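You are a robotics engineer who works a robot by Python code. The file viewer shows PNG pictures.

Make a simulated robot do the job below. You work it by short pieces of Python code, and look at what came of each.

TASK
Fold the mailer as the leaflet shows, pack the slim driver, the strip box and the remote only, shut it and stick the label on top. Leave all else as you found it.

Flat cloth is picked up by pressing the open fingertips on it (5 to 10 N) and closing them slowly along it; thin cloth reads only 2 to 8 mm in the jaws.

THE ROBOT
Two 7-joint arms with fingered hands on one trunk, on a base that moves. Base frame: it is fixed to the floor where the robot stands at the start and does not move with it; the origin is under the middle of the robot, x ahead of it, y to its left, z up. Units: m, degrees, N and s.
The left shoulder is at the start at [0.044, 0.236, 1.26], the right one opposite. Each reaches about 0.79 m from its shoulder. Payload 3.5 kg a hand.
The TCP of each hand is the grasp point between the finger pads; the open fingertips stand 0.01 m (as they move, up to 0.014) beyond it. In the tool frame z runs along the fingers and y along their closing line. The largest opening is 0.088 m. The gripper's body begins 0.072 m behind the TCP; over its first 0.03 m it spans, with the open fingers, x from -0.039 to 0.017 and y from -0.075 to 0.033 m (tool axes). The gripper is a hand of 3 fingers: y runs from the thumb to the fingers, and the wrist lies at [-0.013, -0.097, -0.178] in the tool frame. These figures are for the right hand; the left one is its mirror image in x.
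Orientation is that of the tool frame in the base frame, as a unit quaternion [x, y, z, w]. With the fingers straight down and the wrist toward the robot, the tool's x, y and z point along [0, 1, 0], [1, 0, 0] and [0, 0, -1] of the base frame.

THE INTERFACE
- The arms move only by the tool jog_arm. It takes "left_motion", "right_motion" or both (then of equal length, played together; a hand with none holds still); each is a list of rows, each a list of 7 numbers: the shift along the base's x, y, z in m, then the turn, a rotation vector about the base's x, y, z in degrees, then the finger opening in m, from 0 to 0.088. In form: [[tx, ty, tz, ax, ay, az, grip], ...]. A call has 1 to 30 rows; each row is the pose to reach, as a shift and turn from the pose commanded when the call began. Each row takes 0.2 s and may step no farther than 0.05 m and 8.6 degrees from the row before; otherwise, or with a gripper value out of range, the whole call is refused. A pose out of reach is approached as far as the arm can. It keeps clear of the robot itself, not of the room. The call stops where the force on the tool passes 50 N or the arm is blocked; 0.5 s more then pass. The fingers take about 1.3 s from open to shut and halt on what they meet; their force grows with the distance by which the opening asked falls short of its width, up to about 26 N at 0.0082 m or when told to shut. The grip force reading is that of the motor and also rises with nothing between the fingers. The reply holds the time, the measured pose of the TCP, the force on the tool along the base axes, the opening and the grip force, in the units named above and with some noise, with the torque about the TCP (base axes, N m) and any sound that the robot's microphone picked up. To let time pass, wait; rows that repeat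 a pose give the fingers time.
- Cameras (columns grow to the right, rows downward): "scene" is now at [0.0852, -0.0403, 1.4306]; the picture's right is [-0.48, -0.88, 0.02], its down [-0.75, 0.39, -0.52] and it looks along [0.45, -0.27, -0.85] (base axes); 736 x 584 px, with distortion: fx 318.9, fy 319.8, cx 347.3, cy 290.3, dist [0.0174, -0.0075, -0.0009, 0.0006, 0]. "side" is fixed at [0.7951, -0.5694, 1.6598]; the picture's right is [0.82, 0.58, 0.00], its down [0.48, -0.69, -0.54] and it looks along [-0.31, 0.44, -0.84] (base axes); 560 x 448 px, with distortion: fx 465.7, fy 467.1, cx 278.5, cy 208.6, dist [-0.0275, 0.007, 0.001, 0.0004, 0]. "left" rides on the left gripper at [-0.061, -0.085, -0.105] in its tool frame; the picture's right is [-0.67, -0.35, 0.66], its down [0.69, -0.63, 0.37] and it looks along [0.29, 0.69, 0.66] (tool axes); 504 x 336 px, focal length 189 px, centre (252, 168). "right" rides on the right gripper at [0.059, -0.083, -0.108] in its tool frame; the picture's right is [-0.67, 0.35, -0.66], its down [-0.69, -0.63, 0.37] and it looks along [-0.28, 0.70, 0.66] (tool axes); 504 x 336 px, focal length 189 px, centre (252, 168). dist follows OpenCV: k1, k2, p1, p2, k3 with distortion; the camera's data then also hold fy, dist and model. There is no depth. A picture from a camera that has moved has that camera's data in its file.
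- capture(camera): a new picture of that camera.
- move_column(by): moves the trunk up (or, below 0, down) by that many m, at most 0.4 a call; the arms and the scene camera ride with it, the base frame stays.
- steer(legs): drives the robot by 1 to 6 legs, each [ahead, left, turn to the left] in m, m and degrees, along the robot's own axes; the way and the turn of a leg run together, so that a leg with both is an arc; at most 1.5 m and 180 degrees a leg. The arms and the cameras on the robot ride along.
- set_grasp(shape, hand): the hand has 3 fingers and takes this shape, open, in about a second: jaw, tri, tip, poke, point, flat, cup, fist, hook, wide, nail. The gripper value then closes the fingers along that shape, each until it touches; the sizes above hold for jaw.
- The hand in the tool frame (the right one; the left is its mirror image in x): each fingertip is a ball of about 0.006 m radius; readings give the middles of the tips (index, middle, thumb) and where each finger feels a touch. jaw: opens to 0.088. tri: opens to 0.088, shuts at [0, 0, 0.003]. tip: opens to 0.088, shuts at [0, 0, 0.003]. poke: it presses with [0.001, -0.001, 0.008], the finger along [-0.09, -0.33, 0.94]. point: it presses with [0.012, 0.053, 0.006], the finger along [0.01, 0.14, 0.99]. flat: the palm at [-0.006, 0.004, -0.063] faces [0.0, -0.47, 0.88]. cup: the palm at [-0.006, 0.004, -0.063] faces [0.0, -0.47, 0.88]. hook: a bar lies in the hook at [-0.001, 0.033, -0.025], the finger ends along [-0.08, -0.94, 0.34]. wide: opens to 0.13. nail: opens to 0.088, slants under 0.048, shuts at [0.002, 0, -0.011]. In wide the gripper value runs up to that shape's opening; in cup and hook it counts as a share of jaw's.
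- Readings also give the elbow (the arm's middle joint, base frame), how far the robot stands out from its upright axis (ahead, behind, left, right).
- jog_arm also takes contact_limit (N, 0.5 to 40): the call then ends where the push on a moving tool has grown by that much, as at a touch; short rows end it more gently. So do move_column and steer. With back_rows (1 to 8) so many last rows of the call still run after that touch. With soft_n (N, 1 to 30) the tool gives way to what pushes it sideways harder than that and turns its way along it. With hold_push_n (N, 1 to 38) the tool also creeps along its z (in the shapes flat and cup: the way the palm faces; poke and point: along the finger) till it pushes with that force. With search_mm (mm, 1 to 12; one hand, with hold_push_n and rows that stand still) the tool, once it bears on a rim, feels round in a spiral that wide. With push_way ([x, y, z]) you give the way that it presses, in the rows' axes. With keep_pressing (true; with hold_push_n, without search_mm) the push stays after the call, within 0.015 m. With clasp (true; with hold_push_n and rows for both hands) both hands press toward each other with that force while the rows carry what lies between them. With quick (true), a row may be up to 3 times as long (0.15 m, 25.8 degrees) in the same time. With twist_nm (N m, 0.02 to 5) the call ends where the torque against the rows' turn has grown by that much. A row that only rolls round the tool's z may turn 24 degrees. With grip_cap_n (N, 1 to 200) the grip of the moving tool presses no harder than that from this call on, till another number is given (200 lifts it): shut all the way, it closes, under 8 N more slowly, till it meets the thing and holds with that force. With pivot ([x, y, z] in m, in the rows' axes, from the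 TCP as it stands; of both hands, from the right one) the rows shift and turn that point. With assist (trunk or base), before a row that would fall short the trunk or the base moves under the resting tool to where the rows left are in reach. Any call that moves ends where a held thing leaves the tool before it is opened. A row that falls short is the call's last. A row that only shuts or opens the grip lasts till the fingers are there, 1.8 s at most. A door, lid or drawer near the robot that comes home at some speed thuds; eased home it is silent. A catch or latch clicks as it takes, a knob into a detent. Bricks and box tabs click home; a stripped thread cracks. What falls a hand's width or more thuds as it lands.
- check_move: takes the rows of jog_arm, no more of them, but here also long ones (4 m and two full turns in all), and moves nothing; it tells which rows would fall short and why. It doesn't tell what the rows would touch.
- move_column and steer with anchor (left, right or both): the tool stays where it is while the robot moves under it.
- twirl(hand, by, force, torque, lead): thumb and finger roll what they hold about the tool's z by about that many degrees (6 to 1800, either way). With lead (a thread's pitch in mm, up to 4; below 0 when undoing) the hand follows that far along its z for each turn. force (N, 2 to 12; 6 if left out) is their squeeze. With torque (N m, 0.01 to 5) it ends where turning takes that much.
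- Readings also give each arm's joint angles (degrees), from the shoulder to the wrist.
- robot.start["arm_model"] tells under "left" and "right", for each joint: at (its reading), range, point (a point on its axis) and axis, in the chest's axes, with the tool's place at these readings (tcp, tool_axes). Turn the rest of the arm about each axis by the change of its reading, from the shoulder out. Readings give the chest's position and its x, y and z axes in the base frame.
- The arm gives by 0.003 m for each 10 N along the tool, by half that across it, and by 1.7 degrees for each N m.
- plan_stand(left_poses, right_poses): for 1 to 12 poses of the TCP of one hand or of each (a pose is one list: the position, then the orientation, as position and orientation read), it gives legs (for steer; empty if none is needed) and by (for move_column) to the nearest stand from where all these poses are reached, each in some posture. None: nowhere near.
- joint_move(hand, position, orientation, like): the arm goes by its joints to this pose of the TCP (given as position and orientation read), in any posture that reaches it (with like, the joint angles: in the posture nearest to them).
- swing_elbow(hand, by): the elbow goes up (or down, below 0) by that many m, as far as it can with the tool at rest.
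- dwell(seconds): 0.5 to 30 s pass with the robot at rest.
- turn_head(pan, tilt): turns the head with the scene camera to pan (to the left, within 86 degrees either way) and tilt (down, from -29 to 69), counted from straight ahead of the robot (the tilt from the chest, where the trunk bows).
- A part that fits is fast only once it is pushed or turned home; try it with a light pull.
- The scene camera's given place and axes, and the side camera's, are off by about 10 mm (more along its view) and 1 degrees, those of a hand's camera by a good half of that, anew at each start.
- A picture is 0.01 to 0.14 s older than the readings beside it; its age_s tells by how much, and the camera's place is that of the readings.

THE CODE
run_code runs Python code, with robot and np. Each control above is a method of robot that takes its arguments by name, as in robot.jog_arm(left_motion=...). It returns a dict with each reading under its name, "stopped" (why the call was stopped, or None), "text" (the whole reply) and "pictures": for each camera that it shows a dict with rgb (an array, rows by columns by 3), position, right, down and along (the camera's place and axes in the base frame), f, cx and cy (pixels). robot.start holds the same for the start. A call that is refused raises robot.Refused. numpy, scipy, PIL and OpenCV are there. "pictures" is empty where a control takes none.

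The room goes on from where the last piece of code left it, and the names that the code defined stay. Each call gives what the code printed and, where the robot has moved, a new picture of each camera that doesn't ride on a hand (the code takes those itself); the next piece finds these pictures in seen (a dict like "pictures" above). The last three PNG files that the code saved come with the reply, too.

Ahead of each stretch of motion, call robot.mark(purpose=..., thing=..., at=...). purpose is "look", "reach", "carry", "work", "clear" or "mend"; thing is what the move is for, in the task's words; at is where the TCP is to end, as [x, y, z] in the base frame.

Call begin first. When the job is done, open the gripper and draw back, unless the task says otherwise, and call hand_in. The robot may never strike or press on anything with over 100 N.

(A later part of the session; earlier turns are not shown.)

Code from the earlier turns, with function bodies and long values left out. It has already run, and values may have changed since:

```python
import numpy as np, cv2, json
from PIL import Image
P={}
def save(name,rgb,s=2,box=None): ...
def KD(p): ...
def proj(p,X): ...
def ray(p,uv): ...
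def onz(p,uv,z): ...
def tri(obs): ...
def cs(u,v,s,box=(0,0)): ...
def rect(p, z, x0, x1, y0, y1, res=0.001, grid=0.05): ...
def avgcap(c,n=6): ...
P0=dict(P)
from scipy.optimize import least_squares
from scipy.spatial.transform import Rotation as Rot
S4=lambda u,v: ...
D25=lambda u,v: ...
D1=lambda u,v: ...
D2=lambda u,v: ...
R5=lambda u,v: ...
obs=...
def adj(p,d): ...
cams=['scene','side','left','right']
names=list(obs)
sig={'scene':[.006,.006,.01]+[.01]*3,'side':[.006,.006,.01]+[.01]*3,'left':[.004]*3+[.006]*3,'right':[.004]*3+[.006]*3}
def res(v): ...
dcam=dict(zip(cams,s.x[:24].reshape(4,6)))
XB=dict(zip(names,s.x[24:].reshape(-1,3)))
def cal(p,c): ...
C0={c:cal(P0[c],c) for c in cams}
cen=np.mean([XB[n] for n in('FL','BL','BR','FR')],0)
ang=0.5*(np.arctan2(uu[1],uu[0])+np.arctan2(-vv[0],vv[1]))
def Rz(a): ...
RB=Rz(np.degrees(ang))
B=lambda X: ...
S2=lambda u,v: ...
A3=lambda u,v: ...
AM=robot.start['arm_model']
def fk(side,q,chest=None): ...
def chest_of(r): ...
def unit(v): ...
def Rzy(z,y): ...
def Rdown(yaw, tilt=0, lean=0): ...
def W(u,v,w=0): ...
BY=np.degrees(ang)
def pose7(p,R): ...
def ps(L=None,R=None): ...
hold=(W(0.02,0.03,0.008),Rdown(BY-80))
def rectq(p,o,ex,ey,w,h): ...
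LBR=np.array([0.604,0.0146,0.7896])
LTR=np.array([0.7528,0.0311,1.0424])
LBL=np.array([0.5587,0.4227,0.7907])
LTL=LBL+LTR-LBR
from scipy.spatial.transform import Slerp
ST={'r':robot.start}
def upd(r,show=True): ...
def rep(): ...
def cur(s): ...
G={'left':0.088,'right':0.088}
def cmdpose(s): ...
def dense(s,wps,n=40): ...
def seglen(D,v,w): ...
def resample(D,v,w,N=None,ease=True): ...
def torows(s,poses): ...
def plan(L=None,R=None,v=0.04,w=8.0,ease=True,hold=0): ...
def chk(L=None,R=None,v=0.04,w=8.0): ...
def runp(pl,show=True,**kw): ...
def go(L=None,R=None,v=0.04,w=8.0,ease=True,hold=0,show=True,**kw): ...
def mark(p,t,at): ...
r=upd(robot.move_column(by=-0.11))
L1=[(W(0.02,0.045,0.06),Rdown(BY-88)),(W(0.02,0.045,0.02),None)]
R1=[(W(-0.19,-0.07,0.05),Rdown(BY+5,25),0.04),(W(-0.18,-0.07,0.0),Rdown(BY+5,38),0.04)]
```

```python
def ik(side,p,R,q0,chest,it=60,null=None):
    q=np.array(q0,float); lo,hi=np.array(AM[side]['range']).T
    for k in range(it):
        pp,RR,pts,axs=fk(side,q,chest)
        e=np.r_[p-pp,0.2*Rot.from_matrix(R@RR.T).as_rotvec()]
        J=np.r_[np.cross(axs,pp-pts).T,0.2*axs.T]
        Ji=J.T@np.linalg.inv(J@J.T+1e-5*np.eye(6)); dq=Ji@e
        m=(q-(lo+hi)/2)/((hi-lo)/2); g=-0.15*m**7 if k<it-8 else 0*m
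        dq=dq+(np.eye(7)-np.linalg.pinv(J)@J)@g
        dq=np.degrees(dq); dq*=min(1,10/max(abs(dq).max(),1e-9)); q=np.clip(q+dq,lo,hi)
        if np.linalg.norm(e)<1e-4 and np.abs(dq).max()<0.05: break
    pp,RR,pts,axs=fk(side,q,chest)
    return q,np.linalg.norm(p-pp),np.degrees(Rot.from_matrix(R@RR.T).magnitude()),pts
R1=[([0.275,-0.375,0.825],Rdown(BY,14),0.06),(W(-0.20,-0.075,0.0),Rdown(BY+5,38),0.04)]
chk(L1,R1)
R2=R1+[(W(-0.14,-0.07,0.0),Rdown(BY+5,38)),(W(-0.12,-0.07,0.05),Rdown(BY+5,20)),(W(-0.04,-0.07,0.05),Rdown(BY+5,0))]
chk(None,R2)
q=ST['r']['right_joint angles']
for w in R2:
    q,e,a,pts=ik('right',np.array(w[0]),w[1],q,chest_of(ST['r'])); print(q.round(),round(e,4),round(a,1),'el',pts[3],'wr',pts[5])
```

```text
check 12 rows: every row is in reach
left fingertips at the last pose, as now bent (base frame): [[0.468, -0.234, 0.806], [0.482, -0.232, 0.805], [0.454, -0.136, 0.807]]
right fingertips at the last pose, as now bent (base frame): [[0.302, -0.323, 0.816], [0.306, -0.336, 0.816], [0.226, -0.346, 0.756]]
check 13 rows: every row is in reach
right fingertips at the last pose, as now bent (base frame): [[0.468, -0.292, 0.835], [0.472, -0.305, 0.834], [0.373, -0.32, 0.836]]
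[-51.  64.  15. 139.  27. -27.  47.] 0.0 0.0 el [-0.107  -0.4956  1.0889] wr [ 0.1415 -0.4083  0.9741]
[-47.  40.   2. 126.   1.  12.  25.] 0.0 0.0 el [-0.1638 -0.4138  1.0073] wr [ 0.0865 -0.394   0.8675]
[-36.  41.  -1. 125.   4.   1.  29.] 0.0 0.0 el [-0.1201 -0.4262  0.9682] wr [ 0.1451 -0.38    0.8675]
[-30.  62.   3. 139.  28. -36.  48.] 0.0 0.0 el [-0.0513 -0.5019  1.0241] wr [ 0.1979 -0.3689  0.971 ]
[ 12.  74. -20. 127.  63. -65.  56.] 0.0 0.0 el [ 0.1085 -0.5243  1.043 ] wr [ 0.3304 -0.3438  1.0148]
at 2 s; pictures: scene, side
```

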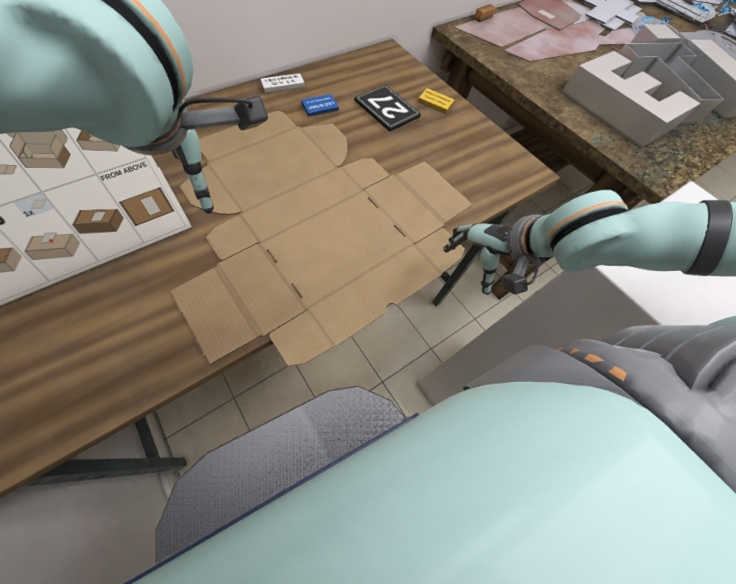

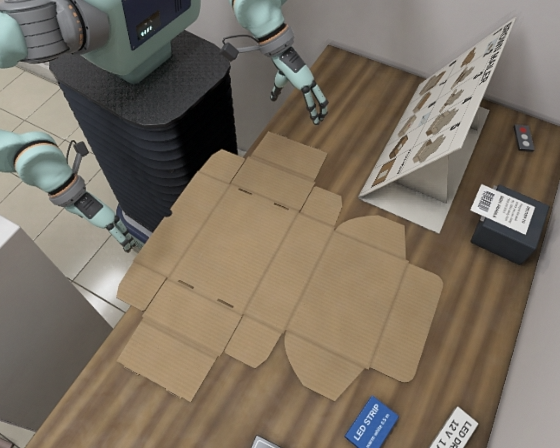

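```python
def snap(*cs_,n=1):
    out={}
    for c in cs_:
        p=avgcap(c,n) if n>1 else robot.capture(camera=c)['pictures'][c]
        P[c]=p; out[c]=cal(p,c)
    return out
LOG=[]
def look(*cs_,n=2):
    o=snap(*cs_,n=n); LOG.append((dict(ST['r']),{c:P[c] for c in cs_})); return o
def tips(s,r=None):
    r=r or ST['r']; p=np.array(r[s+'_position']);R=Rot.from_quat(r[s+'_orientation']).as_matrix()
    return p+np.array(r[s+'_fingertips'])@R.T
def draw(p,X,s=2,box=None,col=(255,0,0),lines=None):
    im=Image.fromarray(np.asarray(p['rgb']).astype(np.uint8))
    if box: im=im.crop(box)
    else: box=(0,0)
    im=np.array(im.resize((int(im.width*s),int(im.height*s)),Image.LANCZOS))
    f=lambda X:(proj(p,X)-np.array(box[:2])+0.5)*s-0.5
    if X is not None and len(X):
        for u in f(X):
            if np.abs(u).max()<1e4: cv2.circle(im,(int(round(u[0])),int(round(u[1]))),3,col,-1)
    for Ln in lines or []:
        Ln=np.array(Ln); D=np.concatenate([np.linspace(a,b,8) for a,b in zip(Ln[:-1],Ln[1:])])
        K,_,R,c=KD(p); ok=((D-c)@R[2])>0.01
        u=f(D)
        for i in range(len(u)-1):
            if ok[i] and ok[i+1] and np.abs(u[i:i+2]).max()<1e4: cv2.line(im,tuple(np.round(u[i]*16).astype(int)),tuple(np.round(u[i+1]*16).astype(int)),(0,255,0),1,cv2.LINE_AA,4)
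    return im
def sv(name,*ims):
    h=max(i.shape[0] for i in ims); Image.fromarray(np.concatenate([np.pad(i,((0,h-i.shape[0]),(0,4),(0,0))) for i in ims],1)).save(name)
mark('reach','mailer front wall',R1[-1][0])
go(L1,R1)
c=look('scene','side','left','right')
T=np.r_[tips('left'),tips('right')]; print(ST['r']['right_fingertips'])
allp=np.r_[T,np.array(list(XB.values()))]
sv('a1.png',draw(c['left'],allp,1.6),draw(c['right'],allp,1.6))
sv('a2.png',draw(c['side'],T,3,(40,100,330,330)),draw(c['scene'],T,3,(240,150,520,380)))
```

```text
t 5.4 stopped: None
  l p [ 0.4639 -0.1872  0.8082] box [0.0203 0.0435 0.0212] F [0.2, -0.2, 0.9] M [0.0, -0.02, -0.01] w 0.0877 gf 0.1 
     q [78.9, 7.7, -73.0, 67.1, 86.7, -54.5, 7.8] el [0.3498, 0.1766, 1.0328]
  r p [ 0.2641 -0.338   0.787 ] box [-0.2    -0.0754 -0.    ] F [-0.1, -0.4, -0.3] M [-0.05, 0.0, -0.02] w 0.0397 gf 0.2 
     q [-47.9, 38.7, 3.3, 127.3, -8.8, 11.6, 34.0] el [-0.1697, -0.4068, 1.0045]
  > left joints allow a turn about the tool's z of: [40.0, -100.0]
  > right joints allow a turn about the tool's z of: [60.0, -180.0]
[[0.005, 0.0257, 0.0031], [-0.0091, 0.0254, 0.0026], [-0.0001, -0.027, 0.0018]]
at 5 s; pictures: scene, side, a1.png, a2.png
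```

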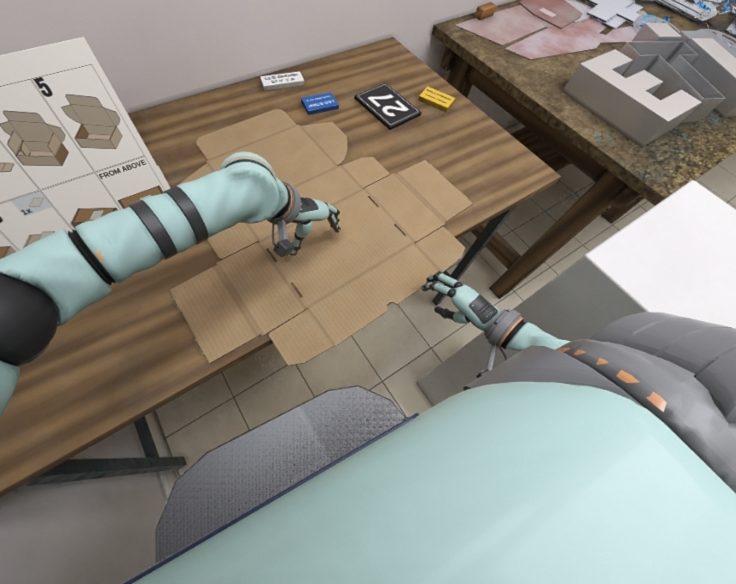

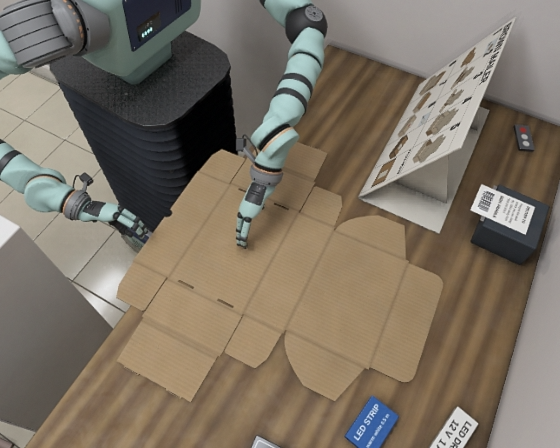

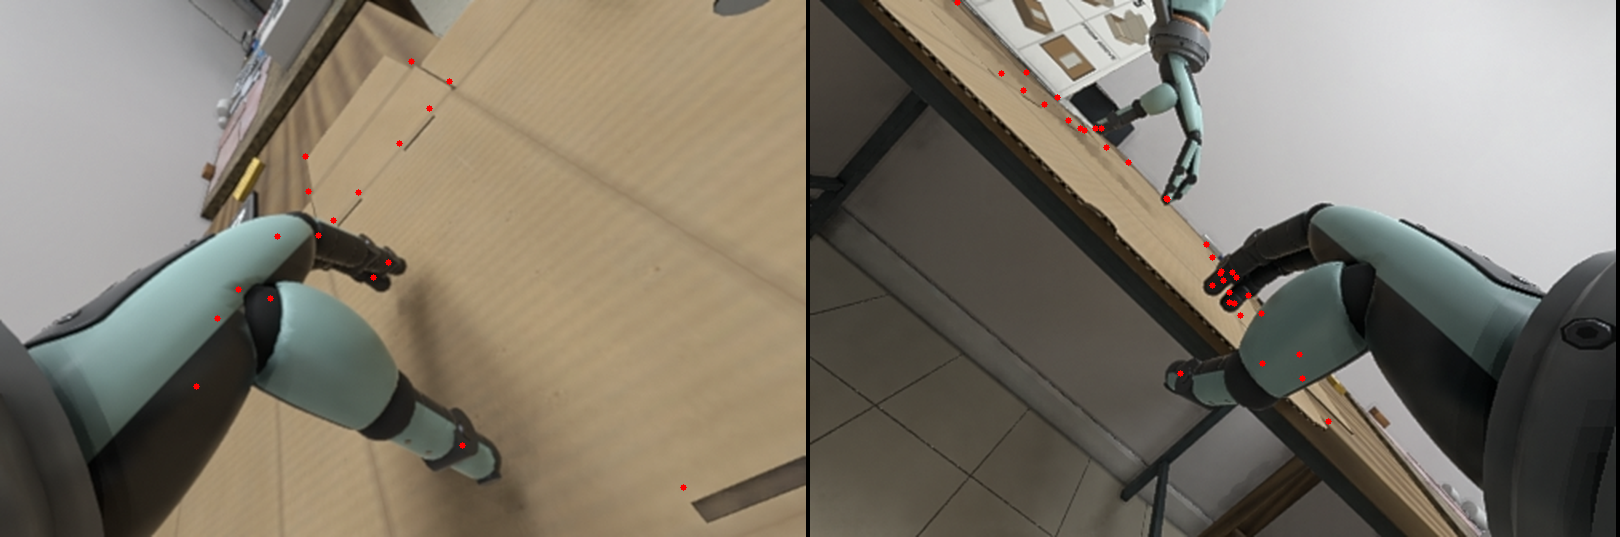

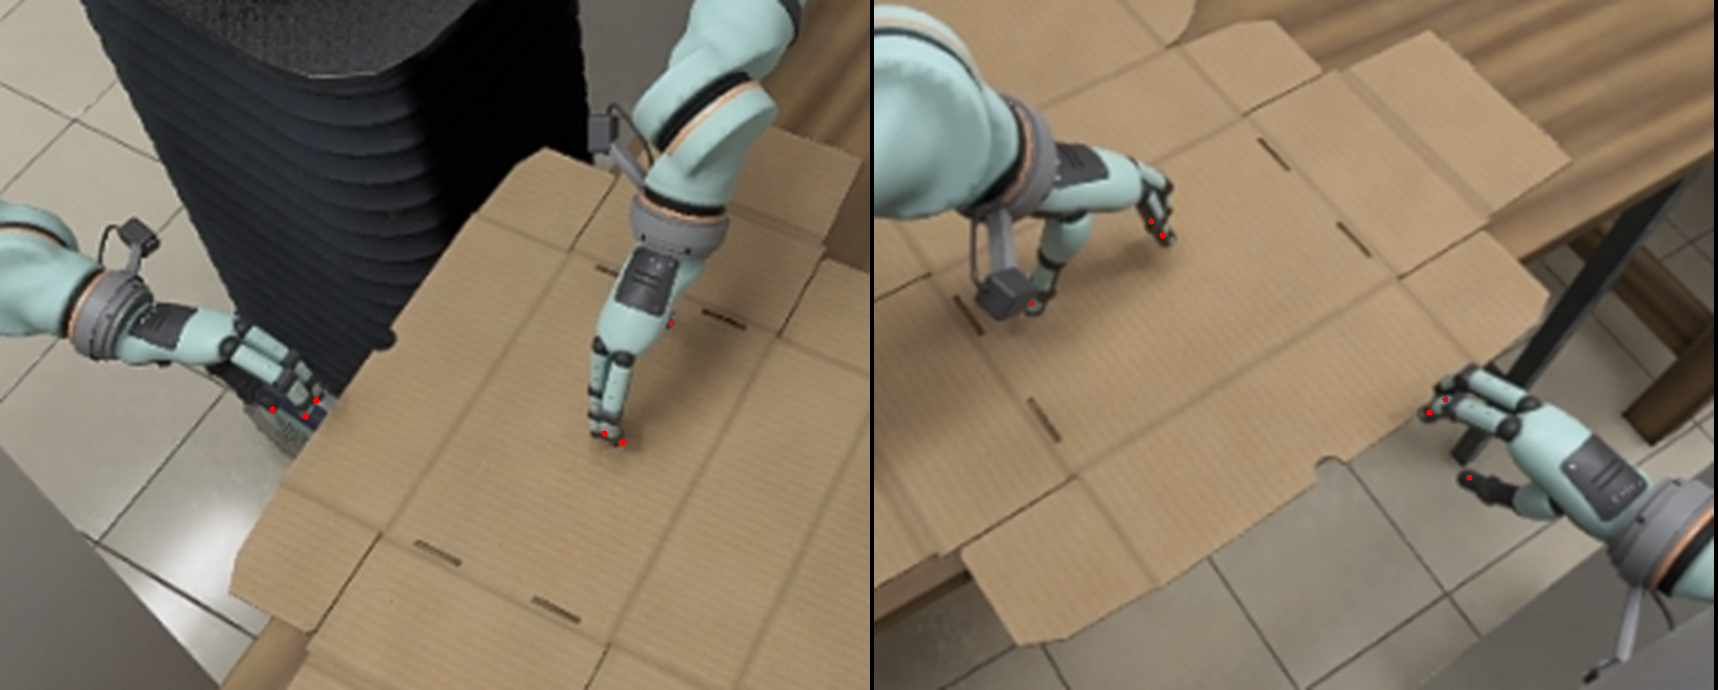

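```python
mark('work','mailer floor (hold down)',W(0.02,0.045,0.005))
p,R=cur('left')
r=go(L=[(p-[0,0,0.03],)],v=0.01,contact_limit=3)
print(tips('left'))
def still(s,n): return [[0,0,0,0,0,0,float(G[s])]]*n
r=upd(robot.jog_arm(left_motion=still('left',5),hold_push_n=13,keep_pressing=True))
print(tips('left'))
```

```text
t 6.9 stopped: stopped in row 3 (left hand): the force on the tool changed by as much as was asked; the commanded pose now lies on the row's line, as far along as the tool got
  l p [ 0.4647 -0.1868  0.7924] box [0.0212 0.0438 0.0054] F [0.0, 0.8, 1.4] M [-0.06, -0.01, 0.03] w 0.0876 gf 0.2 
     q [77.2, 6.9, -73.3, 65.3, 85.8, -53.1, 5.7] el [0.3475, 0.1759, 1.0224]
  r p [ 0.2642 -0.3383  0.7866] box [-0.1999 -0.0757 -0.0004] F [0.3, -0.5, -0.4] M [-0.03, -0.01, 0.0] w 0.0397 gf 0.1 
     q [-47.8, 38.7, 3.3, 127.2, -8.8, 11.6, 34.0] el [-0.1697, -0.4068, 1.0045]
  > left_touch: [-, [0.0065, 0.0514, 0.0099], -]
  > left joints allow a turn about the tool's z of: [40.0, -90.0]
  > stopped in row 3 (left hand): the force on the tool changed by as much as was asked; the commanded pose now lies on the row's line, as far along as the tool got
[[ 0.469  -0.2358  0.7903]
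 [ 0.4828 -0.2341  0.7899]
 [ 0.455  -0.1377  0.7917]]
t 8.4 stopped: None
  l p [ 0.4643 -0.1848  0.7911] box [0.0211 0.0458 0.0041] F [-1.7, 3.4, 13.3] M [-0.59, -0.27, 0.06] w 0.0878 gf 0.0 
     q [76.4, 6.9, -72.8, 64.9, 85.8, -51.7, 3.6] el [0.3476, 0.1741, 1.0177]
  r p [ 0.2634 -0.3379  0.7878] box [-0.2006 -0.0752  0.0008] F [0.6, 0.2, -0.6] M [0.0, 0.02, -0.02] w 0.0397 gf 0.1 
     q [-47.7, 38.8, 3.3, 127.0, -8.8, 11.6, 34.1] el [-0.1693, -0.4076, 1.0013]
  > left_mean force: [-0.24, 2.63, 11.18]
  > left_still pressing with: 13
  > left_touch: [-, [0.0075, 0.0518, 0.0095], [0.0, -0.0516, 0.007]]
  > right_mean force: [0.15, -0.1, -0.22]
  > left joints allow a turn about the tool's z of: [40.0, -90.0]
[[ 0.4683 -0.2339  0.7901]
 [ 0.4836 -0.2314  0.7891]
 [ 0.455  -0.1357  0.7893]]
at 8 s; pictures: scene, side
```

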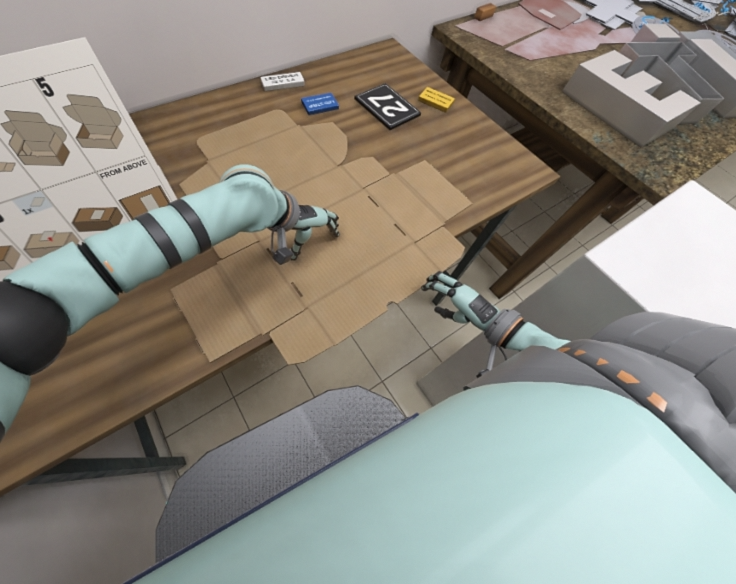

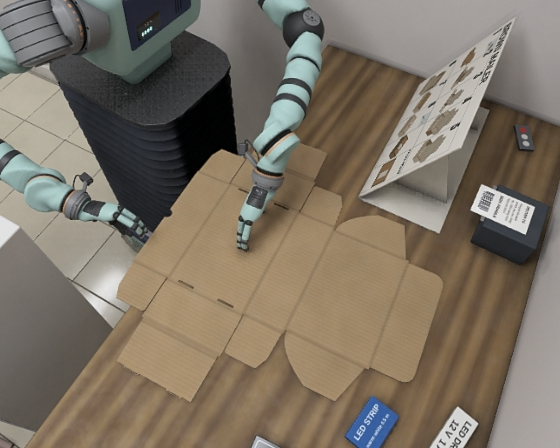

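```python
ZT=0.7825
views=[(c,P0[c],{n:obs[n][c] for n in names if c in obs[n]}) for c in cams]
l=lambda u,v:cs(u,v,1.6); s3=lambda u,v:cs(u-874,v,3,(240,150))
views.append(('left',LOG[0][1]['left'],dict(FR=l(454,89),slotRf0=l(433,117),slotRf1=l(404,150),slotRb0=l(361,198),slotRb1=l(338,224),slotLf1=l(700,513))))
views.append(('scene',LOG[0][1]['scene'],dict(FR=s3(1399,277),BR=s3(1244,115),FL=s3(1075,476),slotRf0=s3(1371,256),slotRf1=s3(1338,222),slotRb0=s3(1290,170),slotRb1=s3(1258,138),slotLf0=s3(1060,442),slotLf1=s3(1029,398),slotLb0=s3(982,335),slotLb1=s3(955,296),earFR1=s3(1549,296),earFL1=s3(1016,642),rollR_b=s3(1430,32),earBR1=s3(1274,20))))
def res(v):
    d=dict(zip(cams,v[:24].reshape(4,6))); X=dict(zip(names,np.c_[v[24:].reshape(-1,2),np.full(len(names),ZT)])); r=[]
    for c,p,o in views: r+=list(((proj(adj(p,d[c]),[X[n] for n in o])-np.array(list(o.values())))/0.45).ravel())
    for c in cams: r+=list(d[c]/sig[c])
    return np.array(r)
s=least_squares(res,np.r_[np.concatenate([dcam[c] for c in cams]),np.array([XB[n][:2] for n in names]).ravel()],loss='soft_l1',x_scale=0.001)
dcam=dict(zip(cams,s.x[:24].reshape(4,6))); XB=dict(zip(names,np.c_[s.x[24:].reshape(-1,2),np.full(len(names),ZT)]))
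print(np.sqrt(np.mean(res(s.x)**2)));print(dcam)
C0={c:cal(P0[c],c) for c in cams}
cen=np.mean([XB[n] for n in('FL','BL','BR','FR')],0)
uu=(XB['BL']-XB['FL']+XB['BR']-XB['FR']);vv=(XB['FL']-XB['FR']+XB['BL']-XB['BR'])
ang=0.5*(np.arctan2(uu[1],uu[0])+np.arctan2(-vv[0],vv[1])); BY=np.degrees(ang);RB=Rz(BY); print(cen,BY)
print({n:list(B(XB[n])[:2].round(4)) for n in names if not n.startswith('slot')}.__repr__().replace('np.float64',''))
# jointed model
HU,HV,HH=0.0875,0.131,0.0845
def Tr(p,a,deg):
    R=Rot.from_rotvec(np.array(a,float)*np.radians(deg)).as_matrix();T=np.eye(4);T[:3,:3]=R;p=np.array(list(p)+[0.0]);T[:3,3]=p-R@p;return T
A={k:0.0 for k in 'front back lid tuck eFL eFR eBL eBR sL sR aL aR bL bR wL wR'.split()}
def model(A,pose=None):
    c,yaw=pose if pose is not None else (cen,BY)
    T0=np.eye(4);T0[:3,:3]=Rz(yaw);T0[:3,3]=c; T={'floor':T0}; S={}
    S['floor']=[(-HU,HV),(HU,HV),(HU,-HV),(-HU,-HV)]
    T['front']=T0@Tr((-HU,0),(0,1,0),A['front']);S['front']=[(-HU,.13),(-.172,.13),(-.172,-.13),(-HU,-.13)]
    T['back']=T0@Tr((HU,0),(0,-1,0),A['back']);S['back']=[(HU,.129),(.174,.129),(.174,-.129),(HU,-.129)]
    T['lid']=T['back']@Tr((.174,0),(0,-1,0),A['lid']);S['lid']=[(.174,.121),(.341,.121),(.341,-.121),(.174,-.121)]
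    T['tuck']=T['lid']@Tr((.341,0),(0,-1,0),A['tuck']);S['tuck']=[(.341,.117),(.398,.116),(.413,.11),(.42,.097),(.42,-.097),(.413,-.11),(.398,-.116),(.341,-.117)]
    for n,g in(('L',1),('R',-1)):
        ear=[(.0925,.129),(.0925,.209),(.155,.2095),(.166,.186),(.171,.129)]
        T['eF'+n]=T['front']@Tr((0,g*.1295),(g,0,0),A['eF'+n]);S['eF'+n]=[(-a,g*b) for a,b in ear]
        T['eB'+n]=T['back']@Tr((0,g*.129),(g,0,0),A['eB'+n]);S['eB'+n]=[(a,g*b) for a,b in ear]
        T['s'+n]=T0@Tr((0,g*HV),(g,0,0),A['s'+n]);S['s'+n]=[(-.087,g*HV),(-.087,g*.217),(.087,g*.217),(.087,g*HV)]
        T['a'+n]=T['s'+n]@Tr((0,g*.217),(g,0,0),A['a'+n]);S['a'+n]=[(-.08,g*.217),(-.08,g*.225),(.08,g*.225),(.08,g*.217)]
        T['b'+n]=T['a'+n]@Tr((0,g*.225),(g,0,0),A['b'+n]);S['b'+n]=[(-.08,g*.225),(-.08,g*.31),(.08,g*.31),(.08,g*.225)]
        T['w'+n]=T['lid']@Tr((0,g*.121),(g,0,0),A['w'+n]);S['w'+n]=[(a,g*b) for a,b in[(.175,.121),(.184,.144),(.205,.171),(.226,.187),(.246,.198),(.306,.198),(.334,.121)]]
    return T,{k:(np.c_[np.array(S[k]),np.zeros(len(S[k])),np.ones(len(S[k]))]@T[k].T)[:,:3] for k in S}
def mlines(A,pose=None,keys=None): return [np.r_[x,x[:1]] for k,x in model(A,pose)[1].items() if keys is None or k in keys]
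c=look('scene','side','left','right')
sv('a1.png',draw(c['left'],None,1.6,lines=mlines(A)),draw(c['right'],None,1.6,lines=mlines(A)))
sv('a2.png',draw(c['side'],None,2.6,(105,120,455,410),lines=mlines(A)),draw(c['scene'],None,2.6,(160,100,480,380),lines=mlines(A)))
```

```text
0.7176529612740976
{'scene': array([ 0.0087,  0.0053, -0.011 , -0.0132,  0.0119,  0.0104]), 'side': array([-0.0014,  0.0025,  0.003 ,  0.0037, -0.0087, -0.0043]), 'left': array([-0.0068, -0.0035,  0.0101, -0.0011,  0.006 ,  0.0054]), 'right': array([ 0.0002, -0.0003, -0.0007,  0.0019, -0.0033, -0.0091])}
[ 0.4551 -0.232   0.7825] 8.63569926572281
{'FL': [(-0.0878), (0.1309)], 'BL': [(0.0882), (0.1306)], 'BR': [(0.0876), (-0.1303)], 'FR': [(-0.088), (-0.1312)], 'rollL_b': [(0.0787), (0.3123)], 'rollL_f': [(-0.0811), (0.3125)], 'rollR_b': [(0.0807), (-0.3127)], 'sideL_b': [(0.0871), (0.2211)], 'sideR_b': [(0.088), (-0.2208)], 'sideR_f': [(-0.0871), (-0.2217)], 'earBL1': [(0.1564), (0.212)], 'earBR1': [(0.156), (-0.2111)], 'earFL1': [(-0.1558), (0.2122)], 'earFR1': [(-0.1557), (-0.2115)], 'frontR': [(-0.1726), (-0.1306)], 'hingeL': [(0.1755), (0.1231)], 'hingeR': [(0.1759), (-0.1223)], 'lidL': [(0.3425), (0.1207)], 'lidR': [(0.3438), (-0.1195)], 'wingL1': [(0.3083), (0.2006)], 'wingR1': [(0.3085), (-0.2)], 'wingR2': [(0.2484), (-0.1997)]}
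at 8 s; pictures: a1.png, a2.png
```

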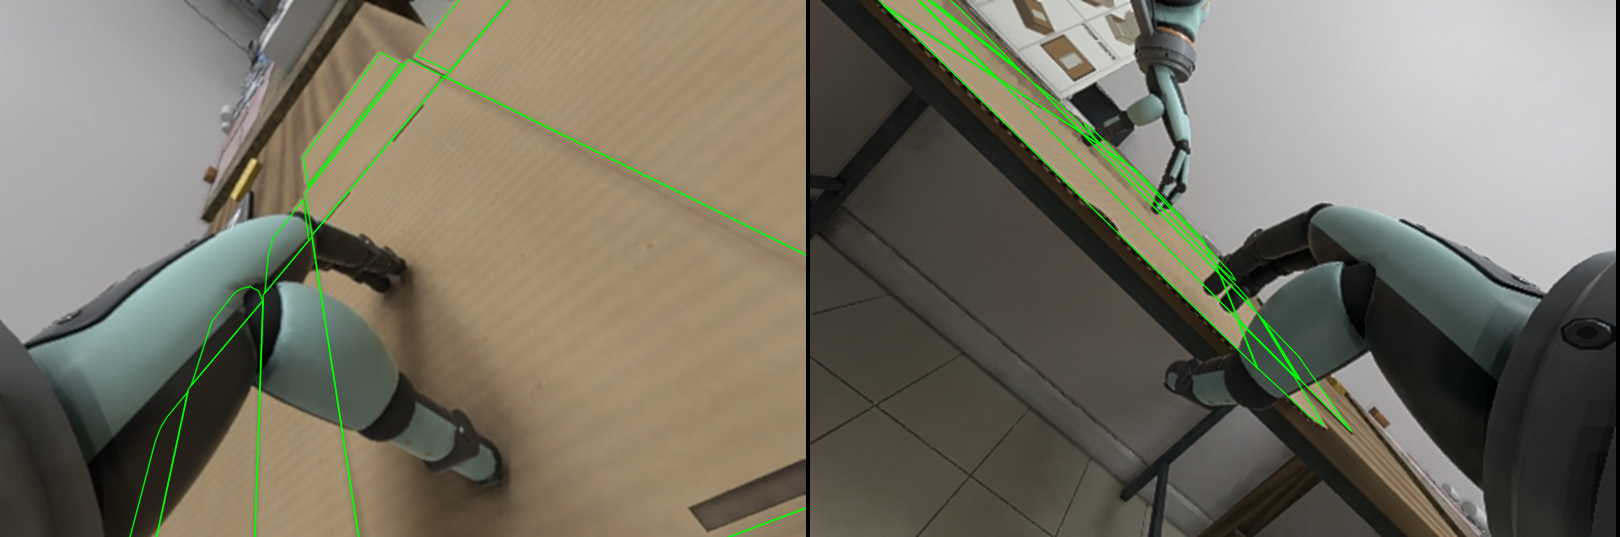

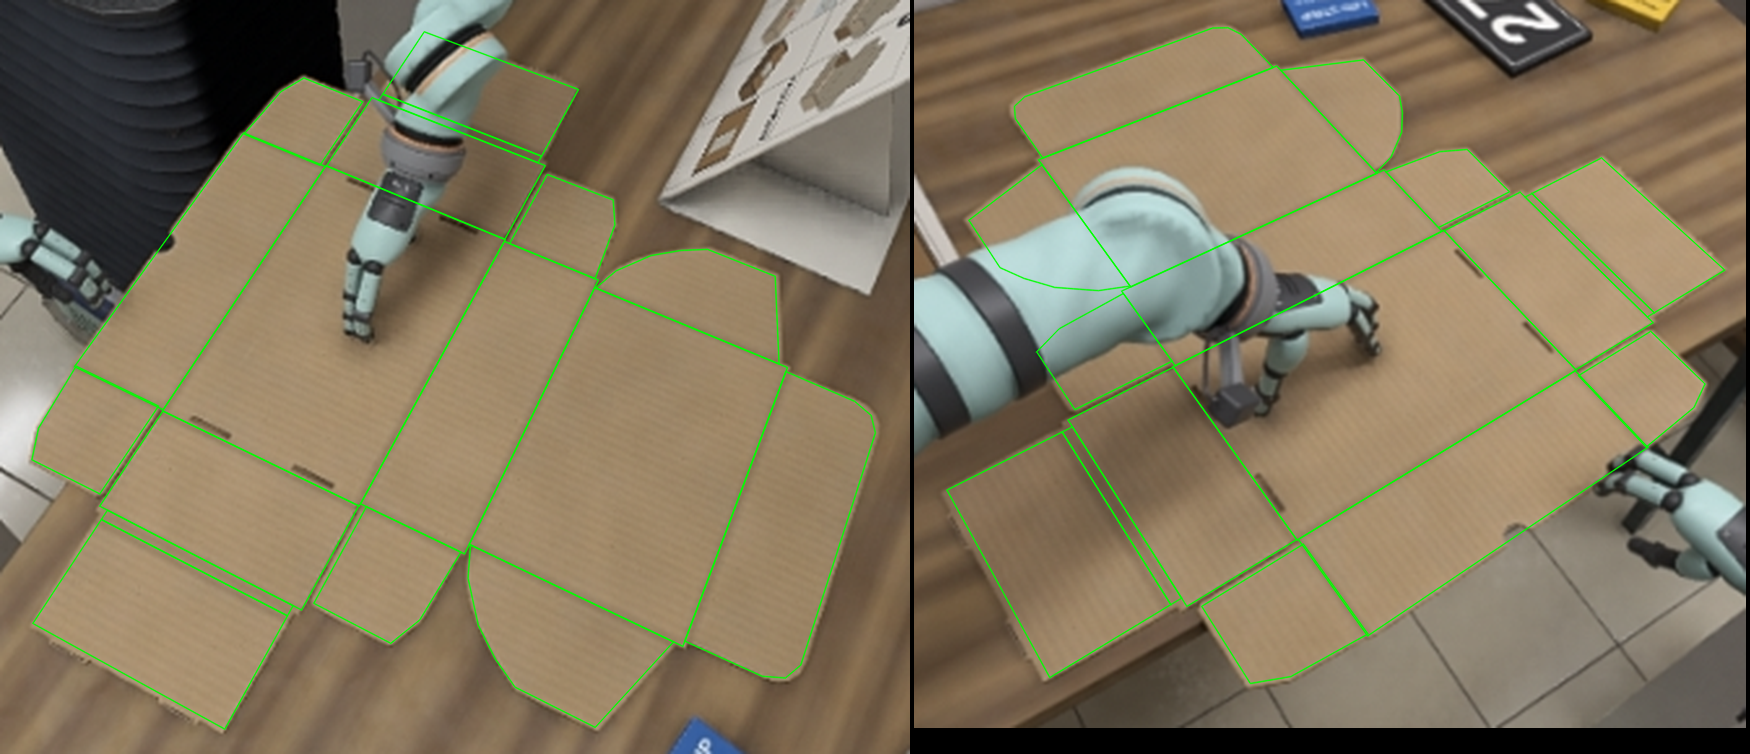

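```python
HU=0.088
def bytip(X,R,tip): return np.array(X)-R@np.array(tip)
TH40=[0,-0.027,0.002]
def fw(th,rho=0.062,d=0.009,v=-0.07,tilt=None):
    t=np.radians(th); tl=np.interp(th,[0,20,60,90,115,140],[38,36,20,8,0,-8]) if tilt is None else tilt
    R=Rdown(BY+5,tl); X=W(-HU-rho*np.cos(t)-d*np.sin(t),v,-0.001+rho*np.sin(t)-d*np.cos(t))
    return (bytip(X,R,TH40),R)
R0=Rdown(BY+5,38)
pre=[(bytip(W(-0.185,-0.07,-0.019),R0,TH40),R0),(bytip(W(-0.153,-0.07,-0.019),R0,TH40),R0)]
mark('work','mailer front wall',fw(105)[0])
go(R=pre+[fw(t) for t in(0,10,20,30,40,50)],v=0.015,w=5,hold=3)
c=look('right','side')
A['front']=50
sv('a1.png',draw(c['right'],None,1.6,lines=mlines(A,keys=['front','eFL','eFR'])),draw(c['side'],None,2.6,(85,120,385,330),lines=mlines(A)))
```

```text
t 11.6 stopped: None
  l p [ 0.4657 -0.1867  0.792 ] box [0.0173 0.0432 0.0095] F [2.7, 2.8, 13.2] M [-0.5, -0.21, 0.1] w 0.0782 gf 0.0 
     q [76.5, 6.9, -72.9, 65.0, 85.5, -51.8, 4.2] el [0.3476, 0.1741, 1.0177]
  r p [ 0.3571 -0.3155  0.8347] box [-0.1094 -0.0679  0.0522] F [-2.0, -2.2, -2.8] M [0.06, -0.08, 0.03] w 0.0397 gf 0.0 
     q [-27.3, 61.6, -0.2, 138.0, 18.4, -33.1, 53.2] el [-0.0457, -0.5029, 1.0133]
  > left_mean force: [1.93, 2.51, 12.69]
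  > left_still pressing with: 13
  > left_touch: [-, [0.0081, 0.0542, 0.0093], [-0.0038, -0.0506, 0.0069]]
  > right_mean force: [-2.16, -2.02, -3.06]
  > right_touch: [-, -, [0.0005, -0.0274, -0.024]]
  > right joints allow a turn about the tool's z of: [30.0, -240.0]
at 12 s; pictures: scene, side, a1.png
```

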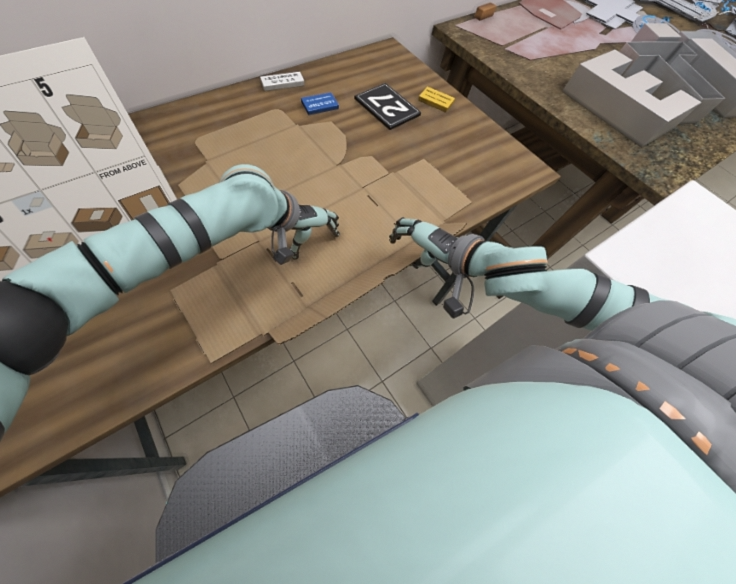

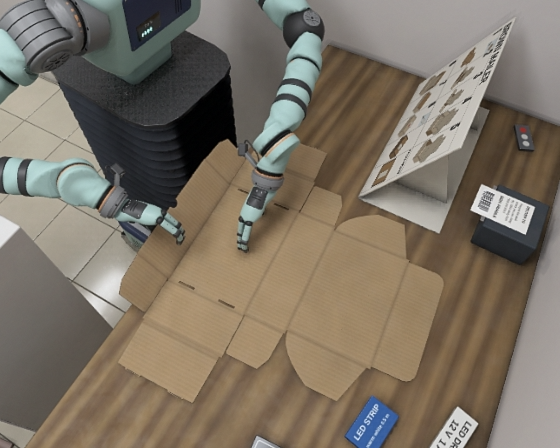

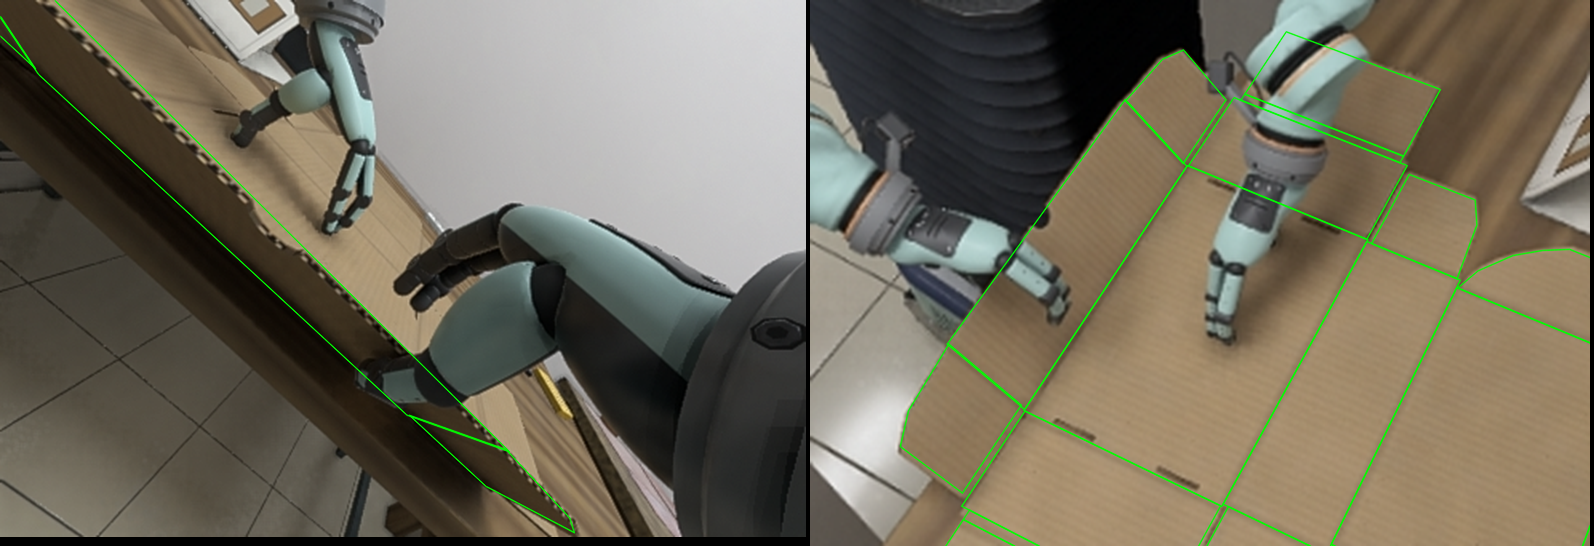

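```python
go(R=[fw(t) for t in(60,70,80,90,100,110)],v=0.015,w=5,hold=3)
c=look('right','side','scene')
A['front']=110
i1=draw(c['side'],None,2.6,(85,120,385,330),lines=mlines(A))
sv('a1.png',draw(c['right'],None,1.6,lines=mlines(A,keys=['front','eFL','eFR'])),i1)
```

```text
t 16.7 stopped: None
  l p [ 0.4652 -0.1863  0.7914] box [0.0169 0.0437 0.0089] F [3.1, -0.9, 12.7] M [-0.64, -0.27, 0.22] w 0.081 gf 0.1 
     q [76.1, 6.6, -73.0, 64.6, 85.3, -51.2, 3.6] el [0.3463, 0.1756, 1.0165]
  r p [ 0.4139 -0.3072  0.8459] box [-0.052  -0.0682  0.0634] F [-3.9, -0.5, -1.2] M [-0.03, -0.03, -0.03] w 0.0386 gf 0.1 
     q [11.6, 79.1, -21.2, 130.5, 60.5, -61.9, 60.5] el [0.1058, -0.5323, 1.0674]
  > left_mean force: [3.3, 0.1, 12.31]
  > left_still pressing with: 13
  > left_touch: [-, [0.0071, 0.0526, 0.0098], [0.0002, -0.0479, 0.0064]]
  > right_mean force: [-4.28, -0.46, -1.0]
  > right_touch: [-, -, [-0.0002, -0.0214, 0.0043]]
  > right joints allow a turn about the tool's z of: [70.0, -280.0]
at 17 s; pictures: scene, side, a1.png
```

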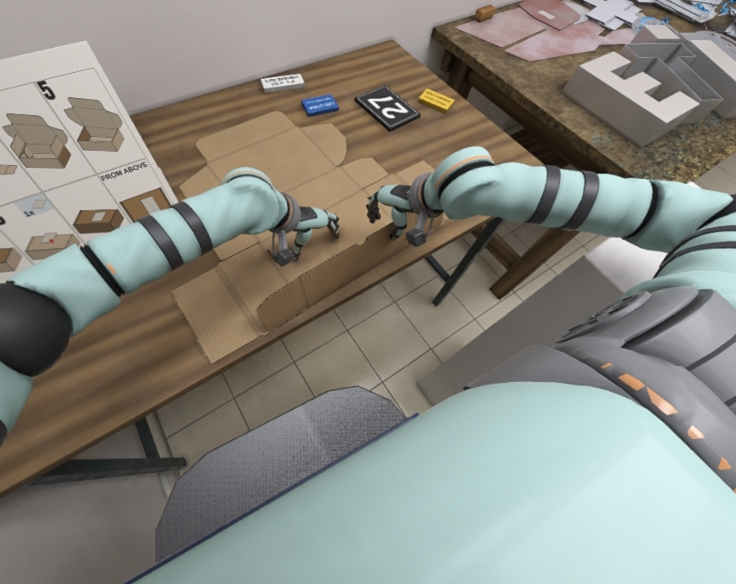

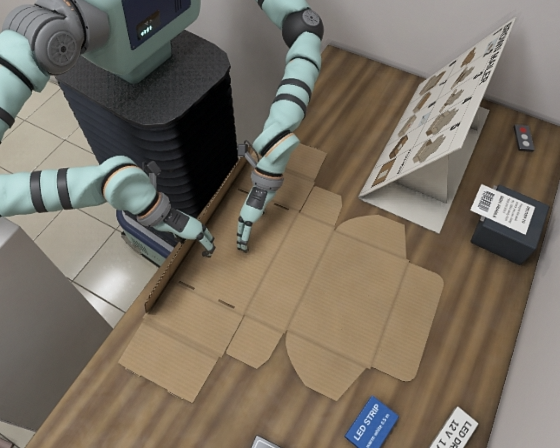

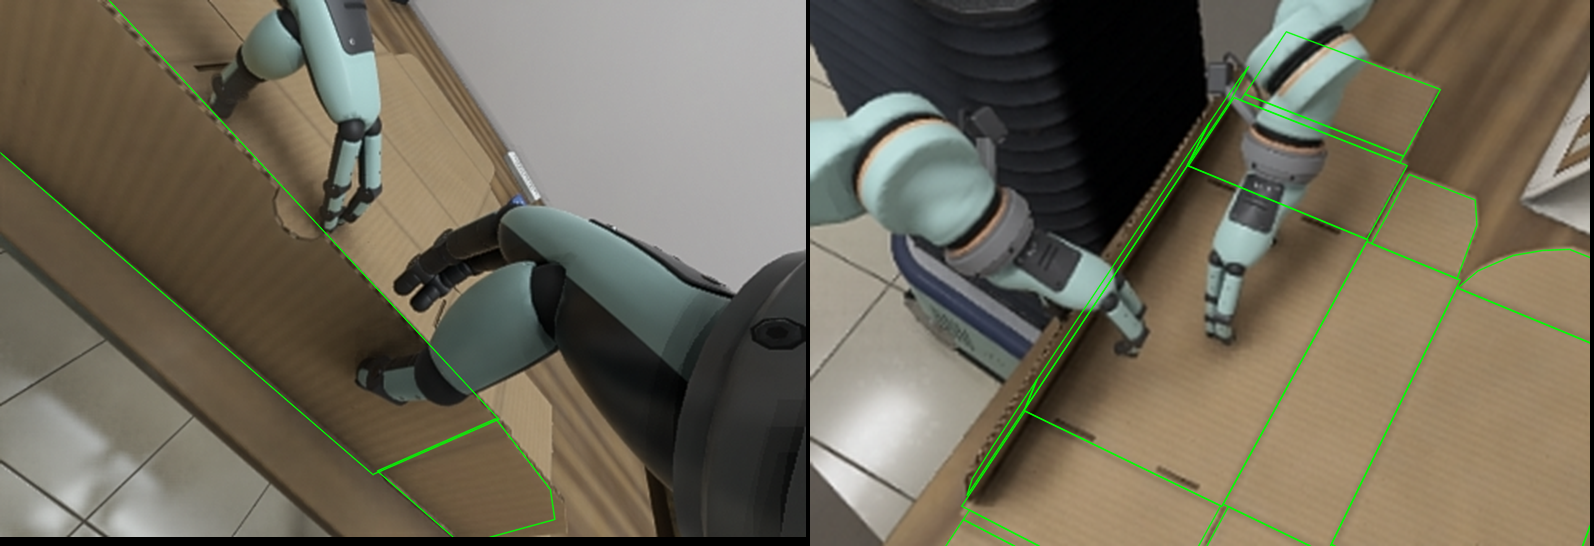

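```python
c110=c
go(R=[fw(t) for t in(100,90,80,70,62)],v=0.02,w=6,hold=2)
c=look('right','side','scene')
A['front']=80
sv('a1.png',draw(c['scene'],None,3,(160,130,490,380),lines=mlines(A)),draw(c['side'],None,3,(105,120,355,410),lines=mlines(A)))
```

```text
t 19.2 stopped: None
  l p [ 0.4652 -0.1863  0.7911] box [0.0169 0.0437 0.0086] F [3.4, 0.4, 14.7] M [-0.64, -0.23, 0.15] w 0.0826 gf 0.1 
     q [76.0, 6.6, -73.0, 64.5, 85.3, -51.2, 3.6] el [0.3449, 0.1737, 1.0186]
  r p [ 0.3662 -0.3136  0.8414] box [-0.1001 -0.0673  0.0589] F [-0.8, 0.1, 0.2] M [-0.04, 0.0, 0.0] w 0.0401 gf 0.0 
     q [-21.2, 69.6, -3.1, 138.2, 25.2, -40.4, 59.8] el [-0.0057, -0.5199, 1.0406]
  > left_mean force: [3.5, 0.19, 13.19]
  > left_still pressing with: 13
  > left_touch: [-, [0.0075, 0.0529, 0.0093], [-0.0001, -0.0505, 0.007]]
  > right_mean force: [0.23, 0.17, 0.32]
  > right joints allow a turn about the tool's z of: [30.0, -40.0]
at 19 s; pictures: scene, side, a1.png
```

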